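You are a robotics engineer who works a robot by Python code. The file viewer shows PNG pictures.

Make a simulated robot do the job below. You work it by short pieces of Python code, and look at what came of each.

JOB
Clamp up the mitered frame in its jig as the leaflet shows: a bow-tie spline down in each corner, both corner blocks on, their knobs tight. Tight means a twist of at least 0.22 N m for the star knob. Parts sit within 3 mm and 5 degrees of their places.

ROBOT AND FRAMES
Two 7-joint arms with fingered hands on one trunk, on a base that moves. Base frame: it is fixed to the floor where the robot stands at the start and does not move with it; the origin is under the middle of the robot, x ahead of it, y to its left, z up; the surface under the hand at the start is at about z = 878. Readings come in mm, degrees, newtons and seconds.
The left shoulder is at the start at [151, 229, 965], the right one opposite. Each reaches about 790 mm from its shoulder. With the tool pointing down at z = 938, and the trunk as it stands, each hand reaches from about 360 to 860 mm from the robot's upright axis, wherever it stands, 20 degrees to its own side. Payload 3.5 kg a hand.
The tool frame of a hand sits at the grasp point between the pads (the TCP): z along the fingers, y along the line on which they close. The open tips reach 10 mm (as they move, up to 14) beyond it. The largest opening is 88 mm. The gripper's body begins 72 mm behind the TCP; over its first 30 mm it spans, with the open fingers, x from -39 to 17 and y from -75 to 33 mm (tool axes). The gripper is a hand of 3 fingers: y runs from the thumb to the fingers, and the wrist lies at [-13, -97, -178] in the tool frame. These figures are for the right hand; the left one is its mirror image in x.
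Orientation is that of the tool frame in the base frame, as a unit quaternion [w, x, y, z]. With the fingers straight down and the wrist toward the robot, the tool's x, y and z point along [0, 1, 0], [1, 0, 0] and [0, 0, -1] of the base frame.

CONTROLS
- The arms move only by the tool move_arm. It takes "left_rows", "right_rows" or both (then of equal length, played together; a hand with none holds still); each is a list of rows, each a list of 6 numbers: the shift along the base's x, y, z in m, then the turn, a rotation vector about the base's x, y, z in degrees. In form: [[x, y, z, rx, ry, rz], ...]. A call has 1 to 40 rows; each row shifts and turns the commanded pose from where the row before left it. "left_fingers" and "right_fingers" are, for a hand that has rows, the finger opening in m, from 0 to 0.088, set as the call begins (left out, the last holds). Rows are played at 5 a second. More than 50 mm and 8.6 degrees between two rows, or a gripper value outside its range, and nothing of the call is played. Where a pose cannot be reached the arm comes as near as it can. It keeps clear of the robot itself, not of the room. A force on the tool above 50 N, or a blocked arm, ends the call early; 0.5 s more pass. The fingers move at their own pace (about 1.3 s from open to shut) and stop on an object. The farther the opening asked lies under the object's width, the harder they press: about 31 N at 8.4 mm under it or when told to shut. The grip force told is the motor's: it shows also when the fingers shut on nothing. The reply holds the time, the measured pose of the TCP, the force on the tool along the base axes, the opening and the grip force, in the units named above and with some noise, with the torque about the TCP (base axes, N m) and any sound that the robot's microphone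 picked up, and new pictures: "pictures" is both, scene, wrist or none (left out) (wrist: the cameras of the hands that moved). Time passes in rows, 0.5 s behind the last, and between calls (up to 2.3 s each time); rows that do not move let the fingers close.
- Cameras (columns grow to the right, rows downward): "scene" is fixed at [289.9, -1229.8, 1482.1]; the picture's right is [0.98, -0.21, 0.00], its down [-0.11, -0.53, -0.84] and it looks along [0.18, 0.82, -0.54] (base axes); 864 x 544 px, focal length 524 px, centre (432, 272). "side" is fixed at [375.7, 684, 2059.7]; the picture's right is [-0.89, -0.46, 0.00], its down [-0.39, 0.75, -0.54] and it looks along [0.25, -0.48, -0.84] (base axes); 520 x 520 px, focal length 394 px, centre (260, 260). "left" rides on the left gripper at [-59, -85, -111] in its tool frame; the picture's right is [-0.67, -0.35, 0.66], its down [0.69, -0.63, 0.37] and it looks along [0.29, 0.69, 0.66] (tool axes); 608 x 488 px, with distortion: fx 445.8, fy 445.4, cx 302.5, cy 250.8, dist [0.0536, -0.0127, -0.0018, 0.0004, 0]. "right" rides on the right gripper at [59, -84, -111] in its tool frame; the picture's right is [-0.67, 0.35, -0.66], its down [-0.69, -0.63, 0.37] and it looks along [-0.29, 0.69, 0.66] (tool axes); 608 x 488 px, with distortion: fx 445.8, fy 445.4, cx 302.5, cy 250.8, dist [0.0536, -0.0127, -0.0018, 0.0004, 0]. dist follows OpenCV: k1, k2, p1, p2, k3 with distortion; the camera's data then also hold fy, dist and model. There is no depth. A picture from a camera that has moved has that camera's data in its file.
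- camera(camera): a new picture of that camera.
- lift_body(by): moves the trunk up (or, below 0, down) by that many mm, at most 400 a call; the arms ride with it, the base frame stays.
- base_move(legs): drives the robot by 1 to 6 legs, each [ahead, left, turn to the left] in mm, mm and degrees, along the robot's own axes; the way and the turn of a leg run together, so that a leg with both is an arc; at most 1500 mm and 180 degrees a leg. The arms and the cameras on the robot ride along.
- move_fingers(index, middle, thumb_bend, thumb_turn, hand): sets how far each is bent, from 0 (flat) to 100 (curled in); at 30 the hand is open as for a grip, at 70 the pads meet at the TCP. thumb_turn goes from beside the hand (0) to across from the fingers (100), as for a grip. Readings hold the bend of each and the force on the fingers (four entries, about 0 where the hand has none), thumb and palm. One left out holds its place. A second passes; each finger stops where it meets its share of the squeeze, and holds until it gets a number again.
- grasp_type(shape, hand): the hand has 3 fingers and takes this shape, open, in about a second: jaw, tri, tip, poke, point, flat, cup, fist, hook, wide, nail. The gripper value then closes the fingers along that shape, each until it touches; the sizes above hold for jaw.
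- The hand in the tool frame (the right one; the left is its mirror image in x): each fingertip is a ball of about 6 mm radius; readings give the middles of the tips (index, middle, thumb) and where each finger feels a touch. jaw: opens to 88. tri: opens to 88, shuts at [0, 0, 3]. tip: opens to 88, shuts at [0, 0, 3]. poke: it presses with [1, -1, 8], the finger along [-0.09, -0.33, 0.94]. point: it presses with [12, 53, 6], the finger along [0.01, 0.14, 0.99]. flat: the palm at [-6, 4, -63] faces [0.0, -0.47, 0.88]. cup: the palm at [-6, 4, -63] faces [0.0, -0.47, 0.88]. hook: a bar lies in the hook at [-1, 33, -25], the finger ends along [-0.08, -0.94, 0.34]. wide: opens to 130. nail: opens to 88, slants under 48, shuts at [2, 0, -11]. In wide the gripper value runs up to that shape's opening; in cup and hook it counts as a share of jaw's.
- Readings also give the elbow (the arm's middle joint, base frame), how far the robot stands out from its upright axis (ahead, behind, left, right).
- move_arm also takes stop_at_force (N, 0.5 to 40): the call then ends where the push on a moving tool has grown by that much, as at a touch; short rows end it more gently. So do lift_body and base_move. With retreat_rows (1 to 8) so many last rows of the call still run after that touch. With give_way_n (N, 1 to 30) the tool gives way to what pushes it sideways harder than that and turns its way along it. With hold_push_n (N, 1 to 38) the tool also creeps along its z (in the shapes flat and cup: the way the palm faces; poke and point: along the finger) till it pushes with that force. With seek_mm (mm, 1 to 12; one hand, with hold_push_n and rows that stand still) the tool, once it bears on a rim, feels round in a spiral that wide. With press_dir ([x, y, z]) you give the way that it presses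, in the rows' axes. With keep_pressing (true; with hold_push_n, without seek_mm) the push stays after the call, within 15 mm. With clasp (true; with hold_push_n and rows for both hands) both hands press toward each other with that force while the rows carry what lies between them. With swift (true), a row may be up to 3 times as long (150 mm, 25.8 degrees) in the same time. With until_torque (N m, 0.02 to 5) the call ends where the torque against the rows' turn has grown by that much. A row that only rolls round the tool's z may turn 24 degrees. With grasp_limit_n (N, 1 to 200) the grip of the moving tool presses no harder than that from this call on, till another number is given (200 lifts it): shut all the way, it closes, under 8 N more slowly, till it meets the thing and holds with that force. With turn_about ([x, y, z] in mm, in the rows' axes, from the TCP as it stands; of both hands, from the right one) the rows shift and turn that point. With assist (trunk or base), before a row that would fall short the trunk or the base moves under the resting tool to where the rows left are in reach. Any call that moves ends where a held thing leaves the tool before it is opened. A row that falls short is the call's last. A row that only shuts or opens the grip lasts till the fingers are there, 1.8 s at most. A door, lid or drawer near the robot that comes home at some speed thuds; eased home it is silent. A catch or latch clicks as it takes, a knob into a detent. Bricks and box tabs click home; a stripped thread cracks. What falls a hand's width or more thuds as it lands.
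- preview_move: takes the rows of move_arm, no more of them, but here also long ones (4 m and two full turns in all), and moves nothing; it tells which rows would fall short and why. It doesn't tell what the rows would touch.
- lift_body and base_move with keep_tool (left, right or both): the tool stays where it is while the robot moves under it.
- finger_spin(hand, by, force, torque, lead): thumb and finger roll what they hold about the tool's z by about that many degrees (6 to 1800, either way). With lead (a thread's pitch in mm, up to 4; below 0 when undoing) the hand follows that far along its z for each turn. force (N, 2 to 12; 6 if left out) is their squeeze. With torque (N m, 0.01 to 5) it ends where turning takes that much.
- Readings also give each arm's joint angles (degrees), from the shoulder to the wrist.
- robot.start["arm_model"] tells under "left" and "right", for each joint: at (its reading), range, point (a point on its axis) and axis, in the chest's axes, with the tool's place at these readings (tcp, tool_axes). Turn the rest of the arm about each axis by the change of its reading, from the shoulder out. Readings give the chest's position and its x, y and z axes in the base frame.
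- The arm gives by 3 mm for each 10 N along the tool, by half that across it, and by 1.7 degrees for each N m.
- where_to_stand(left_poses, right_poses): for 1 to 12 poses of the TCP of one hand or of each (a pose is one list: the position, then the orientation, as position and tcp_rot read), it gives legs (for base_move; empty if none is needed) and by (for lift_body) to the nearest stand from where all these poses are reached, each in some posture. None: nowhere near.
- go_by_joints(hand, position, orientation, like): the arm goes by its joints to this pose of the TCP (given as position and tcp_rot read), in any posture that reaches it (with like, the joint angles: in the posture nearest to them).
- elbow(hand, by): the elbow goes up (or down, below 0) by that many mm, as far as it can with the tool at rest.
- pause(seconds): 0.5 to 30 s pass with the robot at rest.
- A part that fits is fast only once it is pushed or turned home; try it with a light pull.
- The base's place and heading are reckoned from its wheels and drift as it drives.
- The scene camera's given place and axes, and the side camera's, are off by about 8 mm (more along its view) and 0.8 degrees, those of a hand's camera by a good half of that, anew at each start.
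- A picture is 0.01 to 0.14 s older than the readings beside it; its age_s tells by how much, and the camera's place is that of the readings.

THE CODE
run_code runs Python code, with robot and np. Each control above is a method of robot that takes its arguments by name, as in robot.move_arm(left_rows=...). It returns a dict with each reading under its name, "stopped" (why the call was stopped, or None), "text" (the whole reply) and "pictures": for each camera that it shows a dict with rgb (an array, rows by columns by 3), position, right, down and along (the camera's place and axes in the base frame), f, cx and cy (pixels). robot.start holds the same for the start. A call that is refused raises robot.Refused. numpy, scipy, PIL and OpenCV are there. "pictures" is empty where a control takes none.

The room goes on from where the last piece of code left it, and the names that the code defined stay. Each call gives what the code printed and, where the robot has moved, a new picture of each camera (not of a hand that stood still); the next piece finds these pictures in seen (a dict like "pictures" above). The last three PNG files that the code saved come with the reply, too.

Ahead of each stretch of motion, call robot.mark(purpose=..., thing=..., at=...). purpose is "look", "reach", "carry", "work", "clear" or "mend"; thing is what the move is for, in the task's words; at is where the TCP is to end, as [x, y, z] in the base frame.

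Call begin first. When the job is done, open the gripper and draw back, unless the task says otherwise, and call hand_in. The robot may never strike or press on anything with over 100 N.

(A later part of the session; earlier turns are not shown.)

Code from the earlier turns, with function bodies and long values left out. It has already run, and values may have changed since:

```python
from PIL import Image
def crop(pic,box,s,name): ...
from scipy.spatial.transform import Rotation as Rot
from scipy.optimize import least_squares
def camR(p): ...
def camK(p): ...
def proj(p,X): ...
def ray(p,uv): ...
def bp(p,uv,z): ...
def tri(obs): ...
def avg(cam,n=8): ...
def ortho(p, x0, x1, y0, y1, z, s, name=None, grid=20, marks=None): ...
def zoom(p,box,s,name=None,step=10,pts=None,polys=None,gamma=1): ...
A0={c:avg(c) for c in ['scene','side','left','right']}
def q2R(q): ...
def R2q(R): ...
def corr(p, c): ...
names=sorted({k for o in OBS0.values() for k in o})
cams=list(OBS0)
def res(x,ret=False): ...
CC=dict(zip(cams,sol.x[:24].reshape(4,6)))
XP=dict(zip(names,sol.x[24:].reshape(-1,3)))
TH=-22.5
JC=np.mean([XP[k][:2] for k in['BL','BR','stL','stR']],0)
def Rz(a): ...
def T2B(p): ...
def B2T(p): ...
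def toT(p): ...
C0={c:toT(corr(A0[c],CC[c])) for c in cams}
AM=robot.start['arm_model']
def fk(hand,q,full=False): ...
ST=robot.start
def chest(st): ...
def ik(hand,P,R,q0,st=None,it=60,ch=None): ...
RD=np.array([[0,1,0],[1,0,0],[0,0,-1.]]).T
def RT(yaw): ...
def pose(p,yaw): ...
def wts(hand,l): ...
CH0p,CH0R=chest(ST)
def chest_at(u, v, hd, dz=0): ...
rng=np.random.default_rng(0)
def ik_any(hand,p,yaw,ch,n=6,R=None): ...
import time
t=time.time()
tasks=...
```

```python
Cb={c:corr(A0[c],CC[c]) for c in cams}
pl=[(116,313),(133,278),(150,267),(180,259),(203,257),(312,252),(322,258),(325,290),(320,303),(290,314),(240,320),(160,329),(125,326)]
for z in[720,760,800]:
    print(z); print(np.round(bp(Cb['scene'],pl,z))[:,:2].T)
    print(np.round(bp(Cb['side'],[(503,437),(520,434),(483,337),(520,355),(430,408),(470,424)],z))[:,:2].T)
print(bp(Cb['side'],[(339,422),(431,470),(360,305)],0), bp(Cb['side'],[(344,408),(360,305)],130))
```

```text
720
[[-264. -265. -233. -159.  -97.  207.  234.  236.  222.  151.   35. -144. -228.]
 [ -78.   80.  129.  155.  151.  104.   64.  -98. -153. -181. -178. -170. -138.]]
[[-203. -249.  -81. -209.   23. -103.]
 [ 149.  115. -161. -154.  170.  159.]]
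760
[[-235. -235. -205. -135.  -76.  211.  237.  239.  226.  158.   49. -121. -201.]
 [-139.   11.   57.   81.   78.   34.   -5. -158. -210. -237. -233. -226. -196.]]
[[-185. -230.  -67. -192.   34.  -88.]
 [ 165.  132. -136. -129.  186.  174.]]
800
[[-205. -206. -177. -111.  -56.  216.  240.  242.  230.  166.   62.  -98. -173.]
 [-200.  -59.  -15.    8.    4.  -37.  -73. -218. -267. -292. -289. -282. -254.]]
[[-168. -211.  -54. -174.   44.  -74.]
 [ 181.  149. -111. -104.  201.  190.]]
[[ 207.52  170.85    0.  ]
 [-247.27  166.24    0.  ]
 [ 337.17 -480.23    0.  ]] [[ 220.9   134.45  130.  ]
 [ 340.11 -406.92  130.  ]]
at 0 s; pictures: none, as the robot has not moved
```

```python
def ik_opt(hand,P,R,q0,ch,w_el=1.0):
    cp,cR=ch; Pc=cR.T@(P-cp); Rc=cR.T@R; rg=np.array(AM[hand]['range']); mid=rg.mean(1); hw=(rg[:,1]-rg[:,0])/2
    def f(q):
        p,r,pts,axs=fk(hand,q,True); el=cp+cR@pts[3]
        return np.r_[(Pc-p),np.degrees(Rot.from_matrix(Rc@r.T).as_rotvec())*3,((q-mid)/hw)**5*1.0,max(0,1050-el[2])/100*w_el,(q-q0)/200]
    s=least_squares(f,np.clip(q0,rg[:,0]+1,rg[:,1]-1),bounds=(rg[:,0],rg[:,1]),max_nfev=25)
    p,r,pts,axs=fk(hand,s.x,True)
    return s.x,np.linalg.norm(s.fun[:6]),B2T(cp+cR@pts[3])
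def track(hand,wps,q0,ch,n=8,show=True):
    q=np.array(q0,float); worst=0
    for (p0,y0),(p1,y1) in zip(wps[:-1],wps[1:]):
        for t in np.linspace(0,1,n+1)[1:]:
            p=np.array(p0)*(1-t)+np.array(p1)*t; y=y0*(1-t)+y1*t
            q,e,el=ik_opt(hand,T2B(p),RT(y),q,ch); worst=max(worst,e)
        if show: print('   ',hand,p1,y1,np.round(q),'err',round(e,1),'worst',round(worst,1),'el',np.round(el)); worst=0
    return q
t=time.time()
for stand in[(-490,200,0,0),(-490,200,0,180)]:
    ch=chest_at(*stand); print(stand)
    track('left',[((-30,250,1200),0),((-80,805,868),0),((80,0,886),0),((-31,332,868),-95),((0,110,886),-180),((0,110,886),-270)],ST['left_joint angles'],ch)
    track('left',[((-30,250,1200),0),((-31,332,868),-95),((0,110,886),0),((0,110,886),90),((-12,441,868),78)],ST['left_joint angles'],ch)
    track('right',[((-60,-160,1100),0),((-43,234,868),89),((0,-110,886),90),((-31,332,868),85),((0,110,886),0),((0,110,886),-90),((-12,441,868),78),((-80,0,886),0),((-31,332,868),85),((0,110,886),180),((0,110,886),270)],ST['right_joint angles'],ch)
print(time.time()-t)
```

```text
(-490, 200, 0, 0)
    left (-80, 805, 868) 0 [108. 140. -90.  99. 138. -65.  -4.] err 0.0 worst 0.0 el [-440.  704. 1035.]
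    left (80, 0, 886) 0 [ 138.    7.  -79.   60.  106. -105.  115.] err 0.0 worst 0.0 el [ -84.  291. 1045.]
    left (-31, 332, 868) -95 [118.  85. -77. 121. 150. -70. -19.] err 0.0 worst 0.0 el [-165.  669. 1035.]
    left (0, 110, 886) -180 [ 115.   18.  -51.   69.  164. -138.  -40.] err 41.7 worst 41.7 el [-38. 372. 961.]
    left (0, 110, 886) -270 [ 149.   16.  -96.   76.  164. -133. -142.] err 37.0 worst 71.2 el [ -98.  321. 1107.]
    left (-31, 332, 868) -95 [118.  85. -76. 121. 150. -71. -18.] err 0.0 worst 0.0 el [-164.  669. 1033.]
    left (0, 110, 886) 0 [ 141.   31.  -83.  104.  115. -108.  139.] err 0.0 worst 0.0 el [ -70.  407. 1097.]
    left (0, 110, 886) 90 [ 170.   13. -125.   83.  164.  -93.  172.] err 72.5 worst 72.5 el [-171.  303. 1177.]
    left (-12, 441, 868) 78 [ 170.   63. -138.  122.  141. -104.  172.] err 18.5 worst 59.5 el [-178.  559. 1182.]
    right (-43, 234, 868) 89 [-47. 147.  90. 119. 130. -41.  -4.] err 47.3 worst 47.3 el [-146. -197. 1063.]
    right (0, -110, 886) 90 [-66. 117. 102.  98. 164. -92. -37.] err 9.4 worst 19.0 el [-261. -303. 1031.]
    right (-31, 332, 868) 85 [-48. 147.  90. 124. 109. -24.  10.] err 123.4 worst 123.4 el [-144. -198. 1058.]
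    right (0, 110, 886) 0 [-38. 147.  90. 124. 110. -93. 117.] err 5.3 worst 99.6 el [-158. -191. 1090.]
    right (0, 110, 886) -90 [ -19.  147.   66.  113.  147. -100.  172.] err 106.5 worst 106.5 el [-189. -185. 1130.]
    right (-12, 441, 868) 78 [-49. 147.  90. 126.  82. -16.  37.] err 218.5 worst 218.5 el [-143. -198. 1055.]
    right (-80, 0, 886) 0 [-32. 120.  90. 144. 118. -97. 111.] err 2.9 worst 168.4 el [-256. -287. 1065.]
    right (-31, 332, 868) 85 [-48. 147.  90. 124. 109. -24.  10.] err 123.4 worst 123.4 el [-144. -198. 1058.]
    right (0, 110, 886) 180 [ -55.  147.  101.  104.  164. -105.  -80.] err 83.7 worst 106.7 el [-140. -202. 1041.]
    right (0, 110, 886) 270 [ -38.  147.   90.  116.  150. -123. -155.] err 89.7 worst 99.9 el [-158. -191. 1089.]
(-490, 200, 0, 180)
    left (-80, 805, 868) 0 [ 106.  131. -121.  100.  140.  -25.  -34.] err 0.0 worst 0.1 el [-397.  720. 1203.]
    left (80, 0, 886) 0 [116.   2. -83.  63.  83. -96. 121.] err 0.0 worst 0.0 el [ -68.  292. 1107.]
    left (-31, 332, 868) -95 [ 73.  72. -54. 122. 117. -66. -19.] err 0.0 worst 0.0 el [-156.  674. 1065.]
    left (0, 110, 886) -180 [ 104.    8.  -63.   53.  158. -137.  -58.] err 0.0 worst 0.0 el [ -54.  342. 1061.]
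    left (0, 110, 886) -270 [ 126.    1.  -98.   62.  155. -137. -135.] err 0.0 worst 13.5 el [ -74.  280. 1150.]
    left (-31, 332, 868) -95 [ 68.  70. -48. 121. 117. -70. -17.] err 0.0 worst 0.0 el [-160.  672. 1048.]
    left (0, 110, 886) 0 [ 110.   22.  -82.  107.   88. -118.  148.] err 0.0 worst 0.0 el [ -35.  401. 1100.]
    left (0, 110, 886) 90 [ 155.   -3. -135.   78.  164.  -77.  172.] err 49.8 worst 49.8 el [-137.  243. 1263.]
    left (-12, 441, 868) 78 [ 149.   46. -147.  119.  120.  -72.  172.] err 31.2 worst 35.4 el [ -89.  491. 1300.]
    right (-43, 234, 868) 89 [-66. 147.  79. 125.  91. -19.  -1.] err 84.0 worst 84.0 el [-135. -215. 1175.]
    right (0, -110, 886) 90 [-60. 124.  62.  98. 164. -61. -73.] err 0.0 worst 51.8 el [-227. -290. 1198.]
    right (-31, 332, 868) 85 [-66. 147.  81. 127.  67. -13.  25.] err 164.7 worst 164.7 el [-135. -214. 1176.]
    right (0, 110, 886) 0 [-66. 147.  82. 131.  67. -76. 125.] err 31.9 worst 140.1 el [-135. -214. 1177.]
    right (0, 110, 886) -90 [-55. 147.  76. 116. 119. -85. 172.] err 121.6 worst 121.6 el [-137. -206. 1209.]
    right (-12, 441, 868) 78 [-66. 147.  83. 128.  42. -12.  56.] err 260.7 worst 260.7 el [-135. -214. 1177.]
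    right (-80, 0, 886) 0 [-66. 133.  76. 144.  68. -81. 124.] err 21.2 worst 210.4 el [-189. -267. 1188.]
    right (-31, 332, 868) 85 [-66. 147.  81. 127.  67. -13.  25.] err 164.7 worst 164.7 el [-135. -214. 1176.]
    right (0, 110, 886) 180 [ -66.  147.   86.  107.  151.  -82. -102.] err 88.9 worst 145.2 el [-135. -213. 1179.]
    right (0, 110, 886) 270 [ -66.  147.   89.  123.  115. -101. -160.] err 107.1 worst 113.6 el [-135. -213. 1180.]
33.556124448776245
at 0 s; pictures: none, as the robot has not moved
```

```python
t=time.time()
for stand in[(-475,110,0,200),(-475,130,-10,200)]:
    ch=chest_at(*stand); print(stand)
    track('left',[((-30,160,1400),0),((-80,805,868),0),((80,0,886),0),((-43,234,868),-91),((0,-110,886),-90),((-31,332,868),-95),((-20,250,950),-180),((0,110,886),-270),((-12,441,868),-102),((-80,0,886),-180)],ST['left_joint angles'],ch,n=5)
    track('right',[((-60,-260,1300),0),((-43,-290,880),0),((80,110,900),45),((80,-110,900),-45),((-80,110,900),-45),((-80,110,900),135),((-80,-110,900),45),((-105,-590,880),30),((229,-120,870),15),((-120,150,890),-45),((130,-370,890),0),((-120,150,910),0)],ST['right_joint angles'],ch,n=4)
print(time.time()-t)
```

```text
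(-475, 110, 0, 200)
    left (-80, 805, 868) 0 [ 131.  126. -147.   73.  164.  -40.  -57.] err 1.7 worst 1.7 el [-357.  641. 1187.]
    left (80, 0, 886) 0 [ 106.   18.  -79.   90.   78. -107.  131.] err 0.0 worst 0.0 el [ -25.  298. 1095.]
    left (-43, 234, 868) -91 [ 73.  74. -60. 128. 106. -57. -12.] err 0.0 worst 0.0 el [-147.  589. 1088.]
    left (0, -110, 886) -90 [102.  12. -72.  77.  95. -62.  12.] err 0.0 worst 0.0 el [ -36.  270. 1072.]
    left (-31, 332, 868) -95 [ 51.  83. -37. 121. 126. -69. -37.] err 0.0 worst 0.0 el [-213.  626. 1089.]
    left (-20, 250, 950) -180 [ 110.   59.  -83.  105.  164. -114.  -75.] err 7.2 worst 7.2 el [ -57.  492. 1175.]
    left (0, 110, 886) -270 [ 124.   18. -101.   89.  147. -126. -133.] err 0.0 worst 7.1 el [ -27.  273. 1185.]
    left (-12, 441, 868) -102 [ 55.  94. -48. 105. 150. -76. -68.] err 0.0 worst 0.0 el [-230.  635. 1142.]
    left (-80, 0, 886) -180 [  99.   10.  -67.   76.  148. -120.  -52.] err 0.0 worst 0.0 el [ -41.  268. 1054.]
    right (-43, -290, 880) 0 [-15.  72.  28. 134.  72. -68.  54.] err 0.0 worst 0.0 el [-402. -419. 1068.]
    right (80, 110, 900) 45 [ 85.  46. -59. 111.  75. -79.  60.] err 0.0 worst 0.0 el [ -58. -242. 1049.]
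    right (80, -110, 900) -45 [ 105.   68.  -89.  122.   94. -116.  165.] err 0.0 worst 0.0 el [ -84. -310. 1164.]
    right (-80, 110, 900) -45 [ 170.    0. -129.  117.  132.  -57.  172.] err 11.5 worst 11.5 el [-172.   68. 1346.]
    right (-80, 110, 900) 135 [117.  49. -98. 114. 141. -54. -52.] err 0.1 worst 4.6 el [ -34. -214. 1186.]
    right (-80, -110, 900) 45 [ 14.  83.   0. 144.  88. -64.  31.] err 13.1 worst 13.1 el [-300. -424. 1079.]
    right (-105, -590, 880) 30 [   4.   70.   46.   53.  130. -107.  -43.] err 0.0 worst 0.0 el [-352. -418. 1041.]
    right (229, -120, 870) 15 [ 74.  58. -46.  85.  75. -68.  46.] err 0.0 worst 0.0 el [-104. -312. 1047.]
    right (-120, 150, 890) -45 [ 170.   -5. -122.  111.  141.  -62.  172.] err 19.2 worst 19.2 el [-185.   91. 1330.]
    right (130, -370, 890) 0 [ 90. 100. -90.  93.  96. -32.  30.] err 0.0 worst 20.5 el [-225. -405. 1192.]
    right (-120, 150, 910) 0 [ 170.    6. -118.  131.   93.  -57.  172.] err 9.9 worst 11.2 el [-168.   47. 1361.]
(-475, 130, -10, 200)
    left (-80, 805, 868) 0 [ 130.  145. -138.   72.  151.  -49.  -50.] err 0.0 worst 35.3 el [-358.  625. 1158.]
    left (80, 0, 886) 0 [-66. 147.  68. 126. 164.  51. -51.] err 167.3 worst 167.3 el [ -53.  483. 1190.]
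    left (-43, 234, 868) -91 [-42. 136.  39. 129. 130. -13. -46.] err 0.0 worst 116.5 el [ -96.  523. 1248.]
    left (0, -110, 886) -90 [-66. 147.  82. 124.  61. -12.  33.] err 196.5 worst 196.5 el [ -53.  480. 1196.]
    left (-31, 332, 868) -95 [-42. 118.  36. 123. 148. -36. -70.] err 0.0 worst 122.6 el [-162.  592. 1225.]
    left (-20, 250, 950) -180 [ -66.  145.   88.  105.  164. -107.  -82.] err 8.1 worst 8.1 el [ -57.  487. 1201.]
    left (0, 110, 886) -270 [ -66.  147.   87.  125.  116.  -93. -153.] err 130.0 worst 130.0 el [ -53.  479. 1199.]
    left (-12, 441, 868) -102 [-25. 107.  19. 108. 159. -64. -83.] err 0.0 worst 89.1 el [-205.  621. 1201.]
    left (-80, 0, 886) -180 [-66. 147.  84. 125. 140. -46. -95.] err 157.9 worst 157.9 el [ -53.  479. 1197.]
    right (-43, -290, 880) 0 [-24. 119.  19. 125.  52. -31.  82.] err 0.0 worst 0.0 el [-339. -404. 1239.]
    right (80, 110, 900) 45 [-66. 147.  81. 119.  55. -21.  59.] err 135.6 worst 135.6 el [-197. -339. 1197.]
    right (80, -110, 900) -45 [-66. 147.  82. 114.  78. -81. 140.] err 56.5 worst 102.3 el [-197. -339. 1197.]
    right (-80, 110, 900) -45 [-66. 147.  87. 142.  77. -75. 161.] err 158.9 worst 158.9 el [-197. -338. 1199.]
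    right (-80, 110, 900) 135 [-66. 147.  83. 127. 138. -38. -75.] err 118.4 worst 119.2 el [-197. -339. 1197.]
    right (-80, -110, 900) 45 [-42. 131.  48. 136.  64. -24.  48.] err 0.0 worst 62.2 el [-274. -378. 1247.]
    right (-105, -590, 880) 30 [  31.   72.   23.   47.  127. -108.  -43.] err 0.0 worst 0.0 el [-350. -417. 1043.]
    right (229, -120, 870) 15 [ 85.  44. -53.  71.  77. -66.  37.] err 0.0 worst 0.0 el [-121. -281. 1049.]
    right (-120, 150, 890) -45 [ 170.   -8. -117.  107.  136.  -65.  172.] err 14.1 worst 14.1 el [-198.   73. 1322.]
    right (130, -370, 890) 0 [ 97.  83. -90.  83.  99. -37.  26.] err 0.0 worst 11.2 el [-236. -399. 1168.]
    right (-120, 150, 910) 0 [ 139.   13. -100.  129.   93.  -99.  172.] err 0.0 worst 0.0 el [ -84.  -57. 1253.]
18.755067586898804
at 0 s; pictures: none, as the robot has not moved
```

```python
LP=[((-80,805,868),0),((80,0,886),0),((-43,234,868),-91),((0,-110,886),-90),((-31,332,868),-95),((0,110,886),90),((-12,441,868),-102),((-80,0,886),180)]
RP=[((-43,-290,880),0),((80,110,900),45),((80,-110,900),-45),((-80,110,900),135),((-80,-110,900),45),((-105,-590,880),30),((229,-120,870),15),((130,-370,890),0),((-120,150,910),45)]
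def emu(stand,p,yaw):
    u,v,hd,dz=stand
    Rb=Rz(TH+hd); P=Rb.T@(T2B(p)-T2B([u,v,0]))+[2.4,-2.1,-dz]
    return list(map(float,P))+R2q(Rb.T@RT(yaw))
print(robot.where_to_stand(left_poses=[pose(*a) for a in LP])['text'])
print(robot.where_to_stand(left_poses=[pose(*a) for a in LP[1:]],right_poses=[pose(*a) for a in RP])['text'])
print(robot.where_to_stand(left_poses=[pose(*a) for a in LP],right_poses=[pose(*a) for a in RP])['text'])
for stand in[(-475,110,0,150),(-475,160,0,150),(-475,50,0,150)]:
    print(stand)
    print([robot.where_to_stand(left_poses=[emu(stand,*a)])['text'].replace('\n',' ') for a in LP])
    print([robot.where_to_stand(right_poses=[emu(stand,*a)])['text'].replace('\n',' ') for a in RP])
```

```text
legs: [[225.0, 0.0, 0.0], [0.0, 0.0, -30.0]]
by: 0.0
legs: [[75.0, -150.0, 0.0], [0.0, 0.0, -15.0]]
by: 0.0
legs: None
by: None
(-475, 110, 0, 150)
['legs: [[0.0, 75.0, 0.0]] by: 0.0', 'legs: [] by: 0.0', 'legs: [] by: 0.0', 'legs: [[75.0, 0.0, 0.0]] by: 0.0', 'legs: [] by: 0.0', 'legs: [] by: 0.0', 'legs: [] by: 0.0', 'legs: [[0.0, -75.0, 0.0]] by: 0.0']
['legs: [] by: 0.0', 'legs: [] by: 0.0', 'legs: [] by: 0.0', 'legs: [] by: 0.0', 'legs: [] by: 100.0', 'legs: [[0.0, -75.0, 0.0]] by: 0.0', 'legs: [] by: 0.0', 'legs: [] by: 0.0', 'legs: [] by: 0.0']
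(-475, 160, 0, 150)
['legs: [] by: 0.0', 'legs: [[75.0, 0.0, 0.0]] by: 0.0', 'legs: [] by: 0.0', 'legs: [[0.0, 0.0, -15.0]] by: 0.0', 'legs: [] by: 0.0', 'legs: [[0.0, -75.0, 0.0]] by: 0.0', 'legs: [] by: 0.0', 'legs: [[0.0, 0.0, -15.0]] by: 0.0']
['legs: [] by: 0.0', 'legs: [] by: 0.0', 'legs: [] by: 0.0', 'legs: [] by: 0.0', 'legs: [] by: 0.0', 'legs: [[0.0, -150.0, 0.0]] by: 0.0', 'legs: [[75.0, 0.0, 0.0]] by: 0.0', 'legs: [[0.0, -75.0, 0.0]] by: 0.0', 'legs: [] by: 100.0']
(-475, 50, 0, 150)
['legs: [[75.0, 75.0, 0.0]] by: 0.0', 'legs: [] by: 0.0', 'legs: [] by: 0.0', 'legs: [] by: 0.0', 'legs: [] by: 0.0', 'legs: [] by: 0.0', 'legs: [] by: 0.0', 'legs: [] by: 0.0']
['legs: [] by: 0.0', 'legs: [] by: 0.0', 'legs: [] by: 0.0', 'legs: [] by: 0.0', 'legs: [] by: 100.0', 'legs: [[75.0, 0.0, 0.0]] by: 0.0', 'legs: [] by: 0.0', 'legs: [] by: 0.0', 'legs: [] by: 0.0']
at 0 s; pictures: scene, side
```

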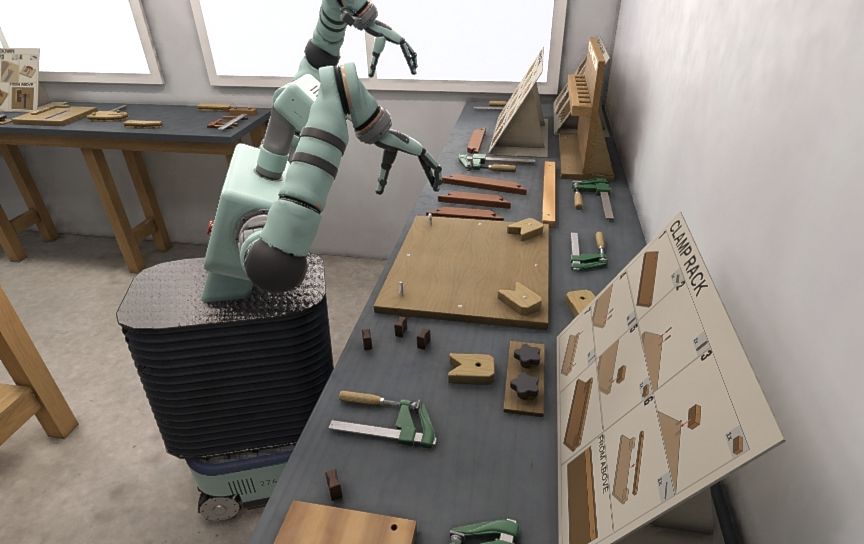

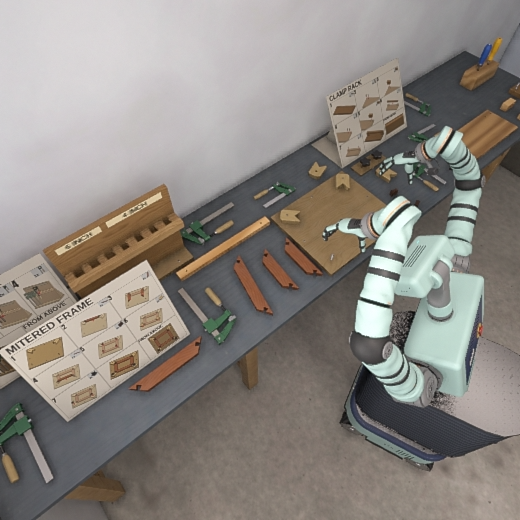

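```python
LOG=[]
def brief(r,hands=('left','right')):
    global ST
    if 'left_position' in r or 'right_position' in r:
        ST={**ST,**{k:v for k,v in r.items() if k not in('pictures','text')}}
    LOG.append({k:v for k,v in r.items() if k!='pictures'})
    print('t',r.get('time'),'stopped:',r.get('stopped'))
    for h in hands:
        if h+'_position' not in r: continue
        R=Rz(TH).T@q2R(r[h+'_tcp_rot']); 
        print(' ',h,'T',B2T(r[h+'_position']),'yaw %.2f'%np.degrees(np.arctan2(R[1,1],R[0,1])),'zax',np.round(R[:,2],3).tolist(),'F',np.array(r[h+'_ft_force'])@Rz(TH),'M',np.array(r[h+'_torque'])@Rz(TH),'w',r[h+'_width'],'g',r[h+'_grasp_force'],'\n     q',r[h+'_joint angles'],'el',np.round(B2T(r[h+'_elbow'])))
    ex=[l for l in r['text'].split('\n') if not l.startswith(('left_','right_','time:','trunk travel','robot x','stands out','chest '))]
    if ex: print('  >>',ex)
    return r
robot.mark(purpose='reach',thing='long frame rail',at=list(map(float,T2B([-80,805,868]))))
r=brief(robot.lift_body(by=170,keep_tool='both')); print(r['text'])
```

```text
t 3.1 stopped: None
  left T [-220.04  276.39 1204.5 ] yaw 22.50 zax [-0.003, -0.001, -1.0] F [-0.44 -0.51 -1.1 ] M [-0.   -0.02  0.08] w 87.7 g 0.1 
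     q [125.6, 54.0, -71.9, 104.9, 125.8, -112.8, 116.1] el [-479.  484. 1328.]
  right T [-100.6  -122.25 1094.7 ] yaw 22.50 zax [-0.004, -0.0, -1.0] F [-0.85 -0.03 -0.3 ] M [ 0.   -0.01 -0.01] w 87.6 g 0.0 
     q [10.7, 98.4, 22.7, 122.9, 114.4, -91.6, 67.3] el [-336. -402. 1189.]
time: 3.1
left_position: [466.2, 46.4, 1204.5]
left_tcp_rot: [-0.001, 0.707, 0.707, -0.001]
left_ft_force: [-0.6, -0.3, -1.1]
left_torque: [-0.01, -0.02, 0.08]
left_width: 87.7
left_grasp_force: 0.1
left_shape: jaw
left_bend: [30.0, 30.0, 30.0, 97.0]
left_finger forces: [0.0, 0.0, 0.0, 0.1, 0.0, 0.0]
left_fingertips: [[-5.2, 49.0, 2.2], [9.1, 50.0, 2.6], [0.3, -50.0, 0.7]]
left_joint angles: [125.6, 54.0, -71.9, 104.9, 125.8, -112.8, 116.1]
left_elbow: [306.6, 337.1, 1328.5]
right_position: [424.0, -367.6, 1094.7]
right_tcp_rot: [-0.002, 0.707, 0.707, -0.001]
right_ft_force: [-0.8, 0.3, -0.3]
right_torque: [0.0, -0.01, -0.01]
right_width: 87.6
right_grasp_force: 0.0
right_shape: jaw
right_bend: [30.0, 30.0, 30.0, 97.0]
right_finger forces: [0.1, 0.0, 0.1, 0.1, 0.1, 0.1]
right_fingertips: [[5.2, 49.9, 1.3], [-9.2, 50.4, 3.3], [0.4, -49.8, 0.6]]
right_joint angles: [10.7, 98.4, 22.7, 122.9, 114.4, -91.6, 67.3]
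right_elbow: [99.6, -535.5, 1189.3]
trunk travel left (down, up): [-220.0, 235.0]
robot x, y, heading: [2.4, -2.1, 0.1]
stands out: [530.0, 230.0, 391.0, 606.0]
chest position: [18.3, -2.5, 1138.6]
chest axes: [[0.9884, 0.0002, -0.152], [0.0, 1.0, 0.0012], [0.152, -0.0012, 0.9884]]
at 3 s; pictures: scene, side
```

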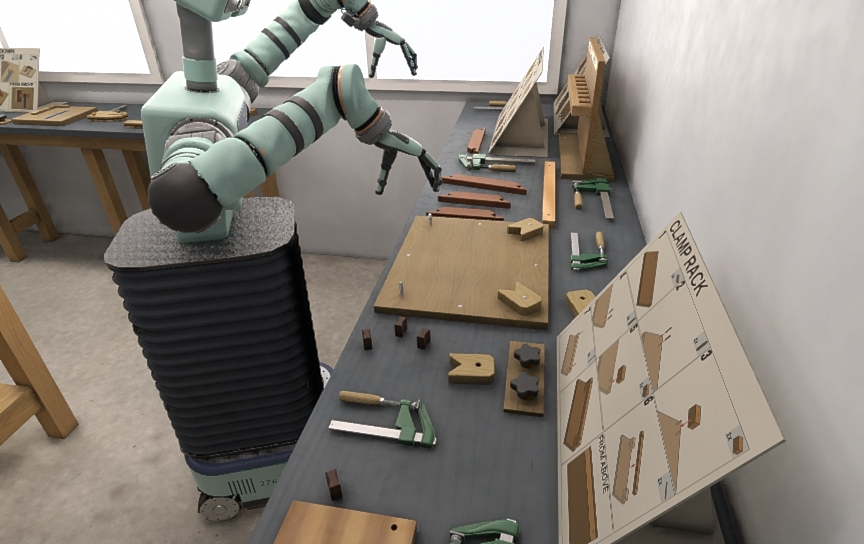

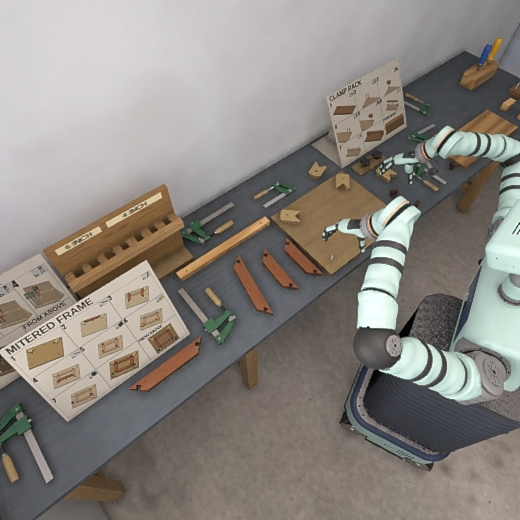

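```python
pl=[(104,256),(112,238),(126,216),(145,210),(285,197),(294,202),(297,232),(285,247),(250,256),(140,267),(112,268)]
for z in[860,880,900,920]:
    print(z); print(np.round(bp(Cb['scene'],pl,z))[:,:2].T)
    print(np.round(bp(Cb['side'],[(417,312),(428,296),(445,293),(462,298)],z))[:,:2].T)
CH0p,CH0R=chest(ST)
for stand in[(-440,20,0,0),(-420,20,0,0),(-460,330,0,0),(-480,380,22.5,0)]:
    print(stand)
    print([robot.where_to_stand(left_poses=[emu(stand,*a)])['text'].replace('\n',' ') for a in LP[:1 if stand[1]>200 else 9]])
    if stand[1]<200: print([robot.where_to_stand(right_poses=[emu(stand,*a)])['text'].replace('\n',' ') for a in RP])
ch=chest_at(-430,20,0)
track('left',[((-30,250,1000),0),((80,0,886),0),((-43,234,868),-91),((0,-110,886),-90),((-31,332,868),-95),((-20,250,950),-180),((0,110,886),-270),((-12,441,868),-102),((-80,0,886),-180)],ST['left_joint angles'],ch,n=5)
track('right',[((-60,-360,1100),0),((-43,-290,880),0),((80,110,900),45),((80,-110,900),-45),((-80,110,900),135),((-80,-110,900),45),((-105,-590,880),30),((229,-120,870),15),((-120,150,890),45),((130,-370,890),0),((-120,150,910),45)],ST['right_joint angles'],ch,n=4)
```

```text
860
[[-254. -262. -262. -220.  153.  178.  188.  161.   82. -158. -220.]
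 [ -44.   47.  171.  198.  188.  148.  -34. -104. -127. -117. -107.]]
[[ 180.  163.  114.   58.]
 [ -60. -137. -176. -184.]]
880
[[-236. -244. -244. -204.  158.  182.  191.  165.   89. -143. -203.]
 [ -83.    5.  125.  151.  142.  103.  -73. -140. -163. -154. -143.]]
[[ 183.  167.  119.   64.]
 [ -48. -123. -161. -169.]]
900
[[-219. -226. -226. -187.  162.  186.  195.  169.   96. -129. -186.]
 [-121.  -36.   80.  105.   96.   58. -112. -177. -199. -190. -180.]]
[[ 186.  170.  123.   69.]
 [ -35. -109. -147. -155.]]
920
[[-201. -208. -208. -170.  167.  190.  198.  173.  103. -114. -169.]
 [-160.  -78.   34.   59.   50.   13. -151. -214. -235. -226. -216.]]
[[ 190.  174.  128.   75.]
 [ -23.  -96. -133. -140.]]
(-440, 20, 0, 0)
['legs: [[0.0, 150.0, 0.0]] by: 0.0', 'legs: [] by: 0.0', 'legs: [] by: 0.0', 'legs: [] by: 0.0', 'legs: [] by: 0.0', 'legs: [] by: 0.0', 'legs: [] by: -100.0', 'legs: [] by: -100.0']
['legs: [] by: 0.0', 'legs: [[0.0, 75.0, 0.0]] by: 0.0', 'legs: [] by: 0.0', 'legs: [] by: 0.0', 'legs: [] by: 0.0', 'legs: [] by: -100.0', 'legs: [[75.0, 0.0, 0.0]] by: 0.0', 'legs: [] by: 0.0', 'legs: [] by: 100.0']
(-420, 20, 0, 0)
['legs: [[0.0, 150.0, 0.0]] by: 0.0', 'legs: [] by: 0.0', 'legs: [] by: 0.0', 'legs: [] by: 0.0', 'legs: [] by: 0.0', 'legs: [] by: 0.0', 'legs: [] by: -100.0', 'legs: [] by: 0.0']
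['legs: [] by: 0.0', 'legs: [] by: 0.0', 'legs: [] by: 0.0', 'legs: [] by: 0.0', 'legs: [] by: 0.0', 'legs: [] by: 0.0', 'legs: [] by: -100.0', 'legs: [] by: 0.0', 'legs: [] by: -100.0']
(-460, 330, 0, 0)
['legs: [] by: 0.0']
(-480, 380, 22.5, 0)
['legs: [] by: 0.0']
    left (80, 0, 886) 0 [ 88.  30. -81.  99.  75. -98. 123.] err 0.0 worst 0.0 el [ -59.  293. 1110.]
    left (-43, 234, 868) -91 [ 55.  80. -60. 118. 126. -59. -38.] err 0.0 worst 0.0 el [-225.  528. 1117.]
    left (0, -110, 886) -90 [ 83.  22. -71.  87. 100. -62.   4.] err 0.0 worst 0.0 el [ -63.  264. 1075.]
    left (-31, 332, 868) -95 [ 28.  74. -23. 104. 136. -91. -45.] err 0.0 worst 0.0 el [-275.  537. 1055.]
    left (-20, 250, 950) -180 [  97.   65.  -92.  100.  164. -116.  -90.] err 12.5 worst 12.5 el [-124.  441. 1205.]
    left (0, 110, 886) -270 [ 105.   30. -100.   98.  138. -125. -139.] err 0.0 worst 5.9 el [ -56.  268. 1189.]
    left (-12, 441, 868) -102 [ 43.  84. -47.  82. 157. -97. -73.] err 0.0 worst 0.0 el [-257.  542. 1117.]
    left (-80, 0, 886) -180 [  83.   22.  -71.   86.  152. -118.  -59.] err 0.0 worst 0.0 el [ -63.  263. 1073.]
    right (-43, -290, 880) 0 [-48. 130.  26. 135.  39. -45. 118.] err 0.0 worst 0.0 el [-259. -457. 1269.]
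    right (80, 110, 900) 45 [-66. 147.  69. 122.  43. -18.  83.] err 194.0 worst 194.0 el [-178. -398. 1253.]
    right (80, -110, 900) -45 [-66. 147.  67. 119.  80. -66. 146.] err 99.5 worst 159.0 el [-178. -398. 1252.]
    right (-80, 110, 900) 135 [-66. 147.  71. 131. 149. -22. -83.] err 174.8 worst 174.8 el [-178. -397. 1254.]
    right (-80, -110, 900) 45 [-60. 146.  53. 138.  43. -35.  90.] err 0.0 worst 119.2 el [-186. -401. 1265.]
    right (-105, -590, 880) 30 [-18.  68.  34.  82. 127. -88. -33.] err 0.0 worst 0.0 el [-430. -505. 1045.]
    right (229, -120, 870) 15 [ 70.  39. -54.  72.  70. -69.  51.] err 0.0 worst 0.0 el [ -93. -327. 1050.]
    right (-120, 150, 890) 45 [ 89.  17. -83. 119.  68. -94. 108.] err 0.0 worst 0.0 el [ -60. -188. 1093.]
    right (130, -370, 890) 0 [ 42.  74. -34.  96.  78. -67.  50.] err 0.0 worst 0.0 el [-235. -485. 1075.]
    right (-120, 150, 910) 45 [ 93.  18. -82. 120.  72. -93. 110.] err 0.0 worst 0.0 el [ -57. -186. 1117.]
at 3 s; pictures: scene, side
```

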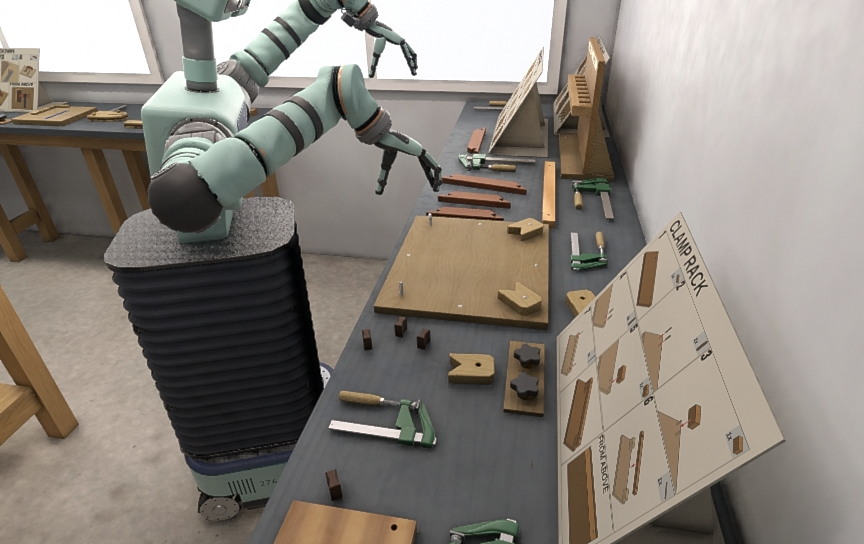

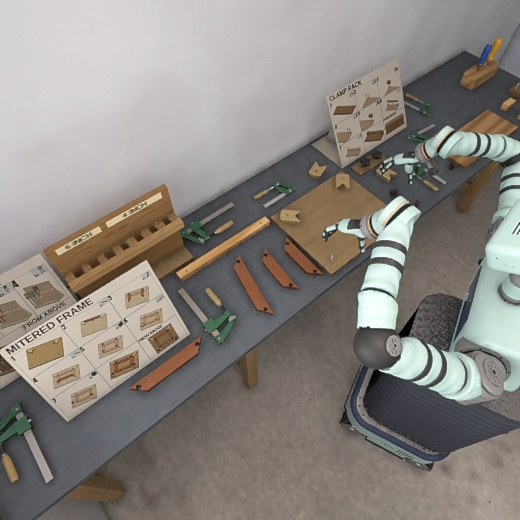

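```python
A1={c:avg(c,4) for c in ['scene','side','left','right']}; A1st=dict(ST)
def leg_to(u,v,hd):
    x,y,h=ST['robot x, y, heading']
    d=Rz(h).T@(T2B([u,v,0])-[x,y,0]); th=np.radians(TH+hd-h)
    if abs(th)>1e-3:
        V=np.array([[np.sin(th),-(1-np.cos(th))],[1-np.cos(th),np.sin(th)]])/th
        d=np.linalg.solve(V,d[:2])
    return [float(d[0]),float(d[1]),float(np.degrees(th))]
l=leg_to(-480,340,0); print(l)
r=brief(robot.base_move(legs=[l])); print(r['robot x, y, heading'],B2T(r['robot x, y, heading']),r['stands out'])
```

```text
[204.4141867436271, 252.61288924865678, -22.600000000000005]
t 5.1 stopped: None
  left T [ -15.19  384.94 1203.6 ] yaw 0.07 zax [-0.004, -0.002, -1.0] F [ 0.48 -0.12 -0.3 ] M [-0.04  0.02 -0.02] w 87.7 g 0.0 
     q [126.0, 54.1, -71.9, 105.2, 126.2, -112.9, 116.4] el [-177.  671. 1330.]
  right T [ -56.79  -29.42 1095.3 ] yaw 0.07 zax [-0.004, -0.002, -1.0] F [-0.14  0.59  0.3 ] M [-0.07  0.03 -0.01] w 87.6 g 0.0 
     q [10.4, 98.0, 23.5, 123.1, 114.6, -92.2, 67.5] el [-383. -203. 1186.]
[246.4, 200.0, -22.5] [-481.89  334.18  -22.5 ] [531.0, 239.0, 396.0, 601.0]
at 5 s; pictures: scene, right, left, side
```

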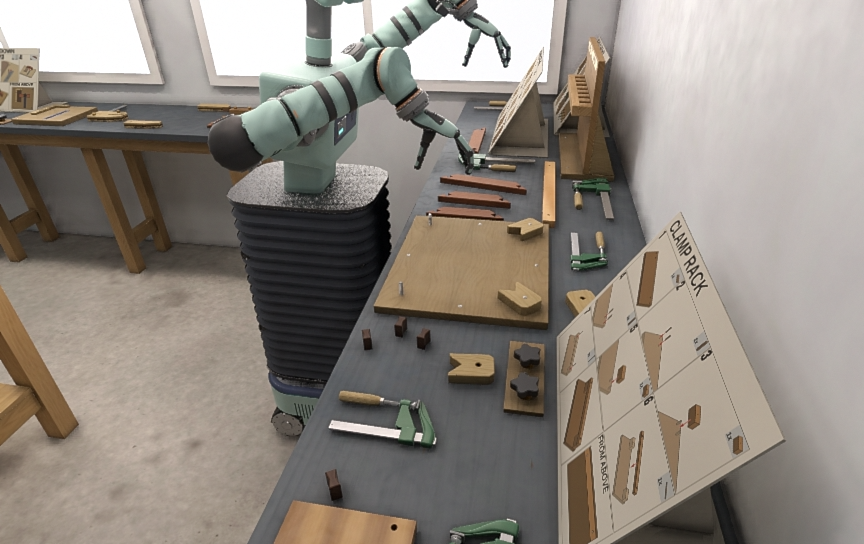

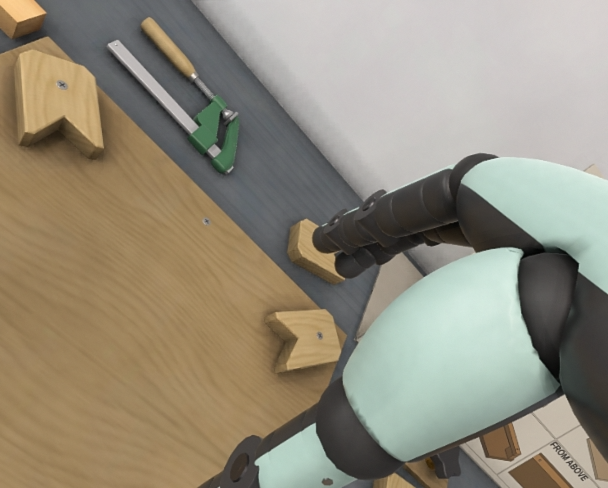

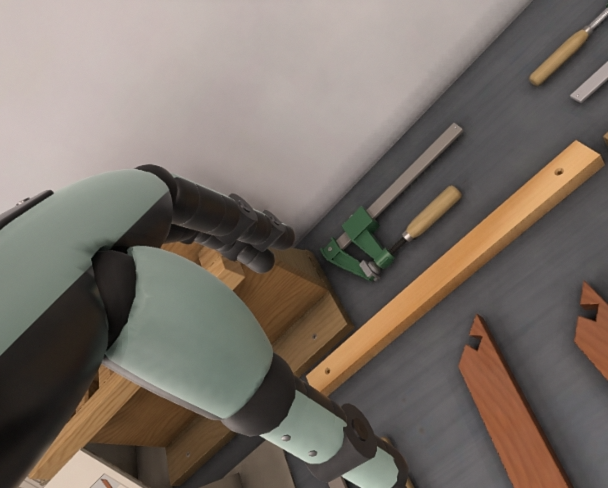

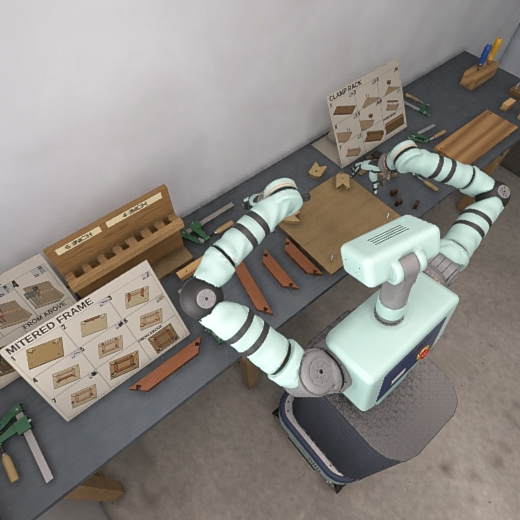

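```python
A2={c:avg(c,4) for c in ['scene','side','left','right']}; A2st=dict(ST)
print(tri([(C0['scene'],(543,48)),(C0['side'],(146.5,260))]),tri([(C0['scene'],(490,154)),(C0['side'],(190,334))]))
def cur(hand):
    return B2T(ST[hand+'_position']), Rz(TH).T@q2R(ST[hand+'_tcp_rot'])
def yaw_of(R): return np.degrees(np.arctan2(R[1,1],R[0,1]))
def plan(hand,wps,vmax=42,wmax=8.0,blend=40,ease=True,start=None,maxrows=40):
    """wps: list of (p in jig axes, yaw unwrapped[, tilt rotvec deg]); rounds corners, eases in and out"""
    p0,R0=start if start is not None else cur(hand)
    y0=yaw_of(R0); 
    if hand in YAW: y0+=360*np.round((YAW[hand]-y0)/360)
    t0=np.degrees(Rot.from_matrix(R0@(Rz(y0)@RD).T).as_rotvec())
    K=[np.r_[p0,y0,t0]]+[np.r_[w[0],w[1],(w[2] if len(w)>2 else np.zeros(3))] for w in wps]
    K=np.array(K,float)
    def dist(d): return np.maximum(np.linalg.norm(d[...,:3],axis=-1)/vmax,np.linalg.norm(d[...,3:],axis=-1)/wmax)
    pts=[K[0]]
    for i in range(1,len(K)-1):
        la=np.linalg.norm(K[i,:3]-K[i-1,:3]); lb=np.linalg.norm(K[i+1,:3]-K[i,:3])
        fa=min(.45,blend/max(la,1e-6)); fb=min(.45,blend/max(lb,1e-6))
        a=K[i]+(K[i-1]-K[i])*fa; b=K[i]+(K[i+1]-K[i])*fb
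        for t in np.linspace(0,1,9): pts.append((1-t)**2*a+2*t*(1-t)*K[i]+t*t*b)
    pts.append(K[-1]); pts=np.array(pts)
    s=np.r_[0,np.cumsum(dist(np.diff(pts,axis=0))+1e-9)]
    L=s[-1]
    if ease:
        n=int(np.ceil(L+2.0)) if L>1 else max(1,int(np.ceil(L*3)))
        w=np.minimum(1,np.minimum(np.arange(n)+.8,np.arange(n)[::-1]+.5)/2.2)
        while L/w.sum()*w.max()>1.0:
            n+=1; w=np.minimum(1,np.minimum(np.arange(n)+.8,np.arange(n)[::-1]+.5)/2.2)
    else:
        n=max(1,int(np.ceil(L))); w=np.ones(n)
    ss=np.r_[0,np.cumsum(w)]/w.sum()*L
    Q=np.stack([np.interp(ss,s,pts[:,j]) for j in range(7)],1)
    Rs=[Rot.from_rotvec(np.radians(q[4:])).as_matrix()@Rz(q[3])@RD for q in Q]
    rows=[]
    for i in range(n):
        d=Rz(TH)@(Q[i+1,:3]-Q[i,:3])/1000; rv=Rz(TH)@np.degrees(Rot.from_matrix(Rs[i+1]@Rs[i].T).as_rotvec())
        rows.append([float(a) for a in np.r_[d,rv]])
    return rows,Q
YAW={'left':0,'right':0}
def prev(hand,wps,**k):
    rows,Q=plan(hand,wps,**k); r=robot.preview_move(**{hand+'_rows':rows}); print(len(rows),'rows:',r['text']); return r
def go(hand,wps,fingers=None,vmax=42,wmax=8.0,blend=40,ease=True,start=None,quiet=False,**k):
    rows,Q=plan(hand,wps,vmax,wmax,blend,ease,start)
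    assert len(rows)<=40,len(rows)
    a={hand+'_rows':rows}
    if fingers is not None: a[hand+'_fingers']=fingers/1000
    r=robot.move_arm(**a,**k); YAW[hand]=wps[-1][1]
    return brief(r,(hand,))
def mark(purpose,thing,p): robot.mark(purpose=purpose,thing=thing,at=[float(round(a,1)) for a in T2B(p)])
prev('left',[((-110,790,1000),0),((-95,805,940),0),((-80,805,868),0)])
```

```text
(array([ 104.24,  704.08, 1179.21]), [[-5.4, 3.7], [-4.3, -5.3]]) (array([-25.13, 696.69, 862.12]), [[-0.8, 0.3], [-0.6, -0.6]])
17 rows: every row is in reach
left fingertips at the last pose, as now bent (base frame): [[836.0, 456.0, 870.0], [842.0, 468.0, 869.0], [747.0, 498.0, 871.0]]
at 5 s; pictures: scene, side
```

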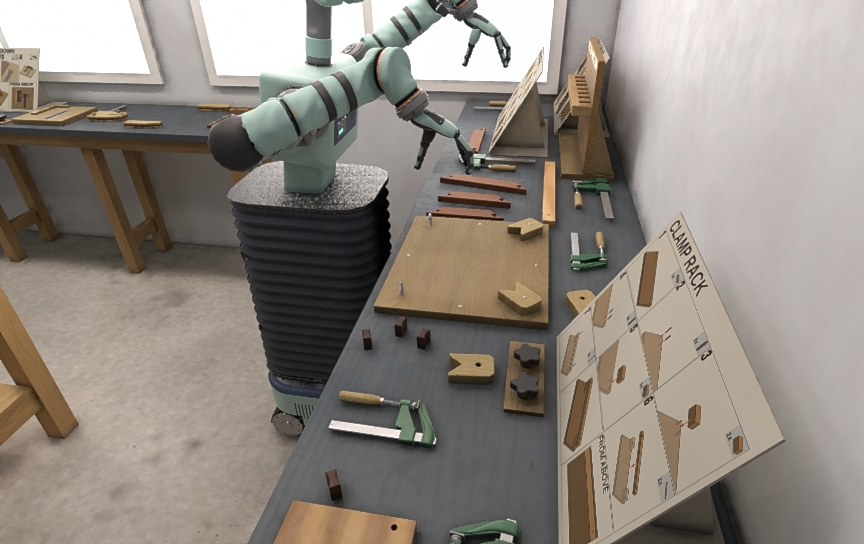

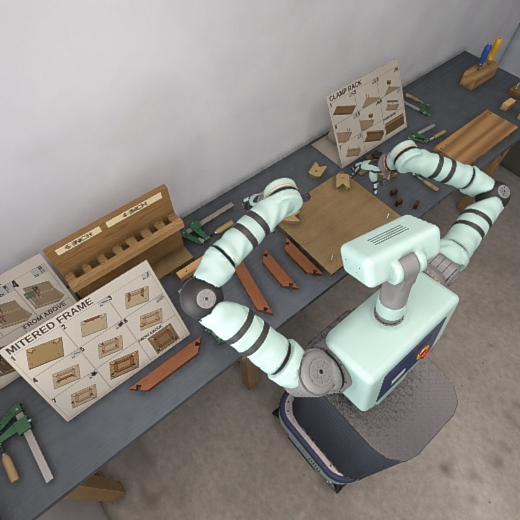

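```python
SHOTS=[]
def shot(cam,n=3,tag=''):
    p=avg(cam,n); p['cam']=cam; p['tag']=tag; p['stand']=STAND
    if cam in('left','right'): p['st']={k:v for k,v in ST.items() if k.startswith(cam)}
    SHOTS.append(p); return p
for c in cams: A0[c].update(cam=c,stand=0,tag='A0'); A1[c].update(cam=c,stand=0,tag='A1'); A2[c].update(cam=c,stand=1,tag='A2')
STAND=1
mark('reach','long frame rail',(-80,805,868))
r=go('left',[((-100,640,1110),0),((-105,802,985),0)],fingers=60,blend=90)
s=shot('left',4,'L2pre')
Image.fromarray(s['rgb']).resize((1216,976),Image.LANCZOS).save('a.png')
ortho(toT(corr(s,CC['left'])),-160,0,640,960,878,4,'b.png')
```

```text
t 8.9 stopped: None
  left T [-110.08  797.21  988.  ] yaw 0.07 zax [0.0, 0.0, -1.0] F [ 0.38 -0.92  0.1 ] M [-0.04 -0.04  0.  ] w 59.5 g 0.0 
     q [87.1, 129.6, -93.2, 127.0, 100.0, -42.5, 32.1] el [-481.  842. 1250.]
  >> ["left joints allow a turn about the tool's z of: [70.0, -80.0]"]
at 9 s; pictures: scene, right, left, side, a.png, b.png
```

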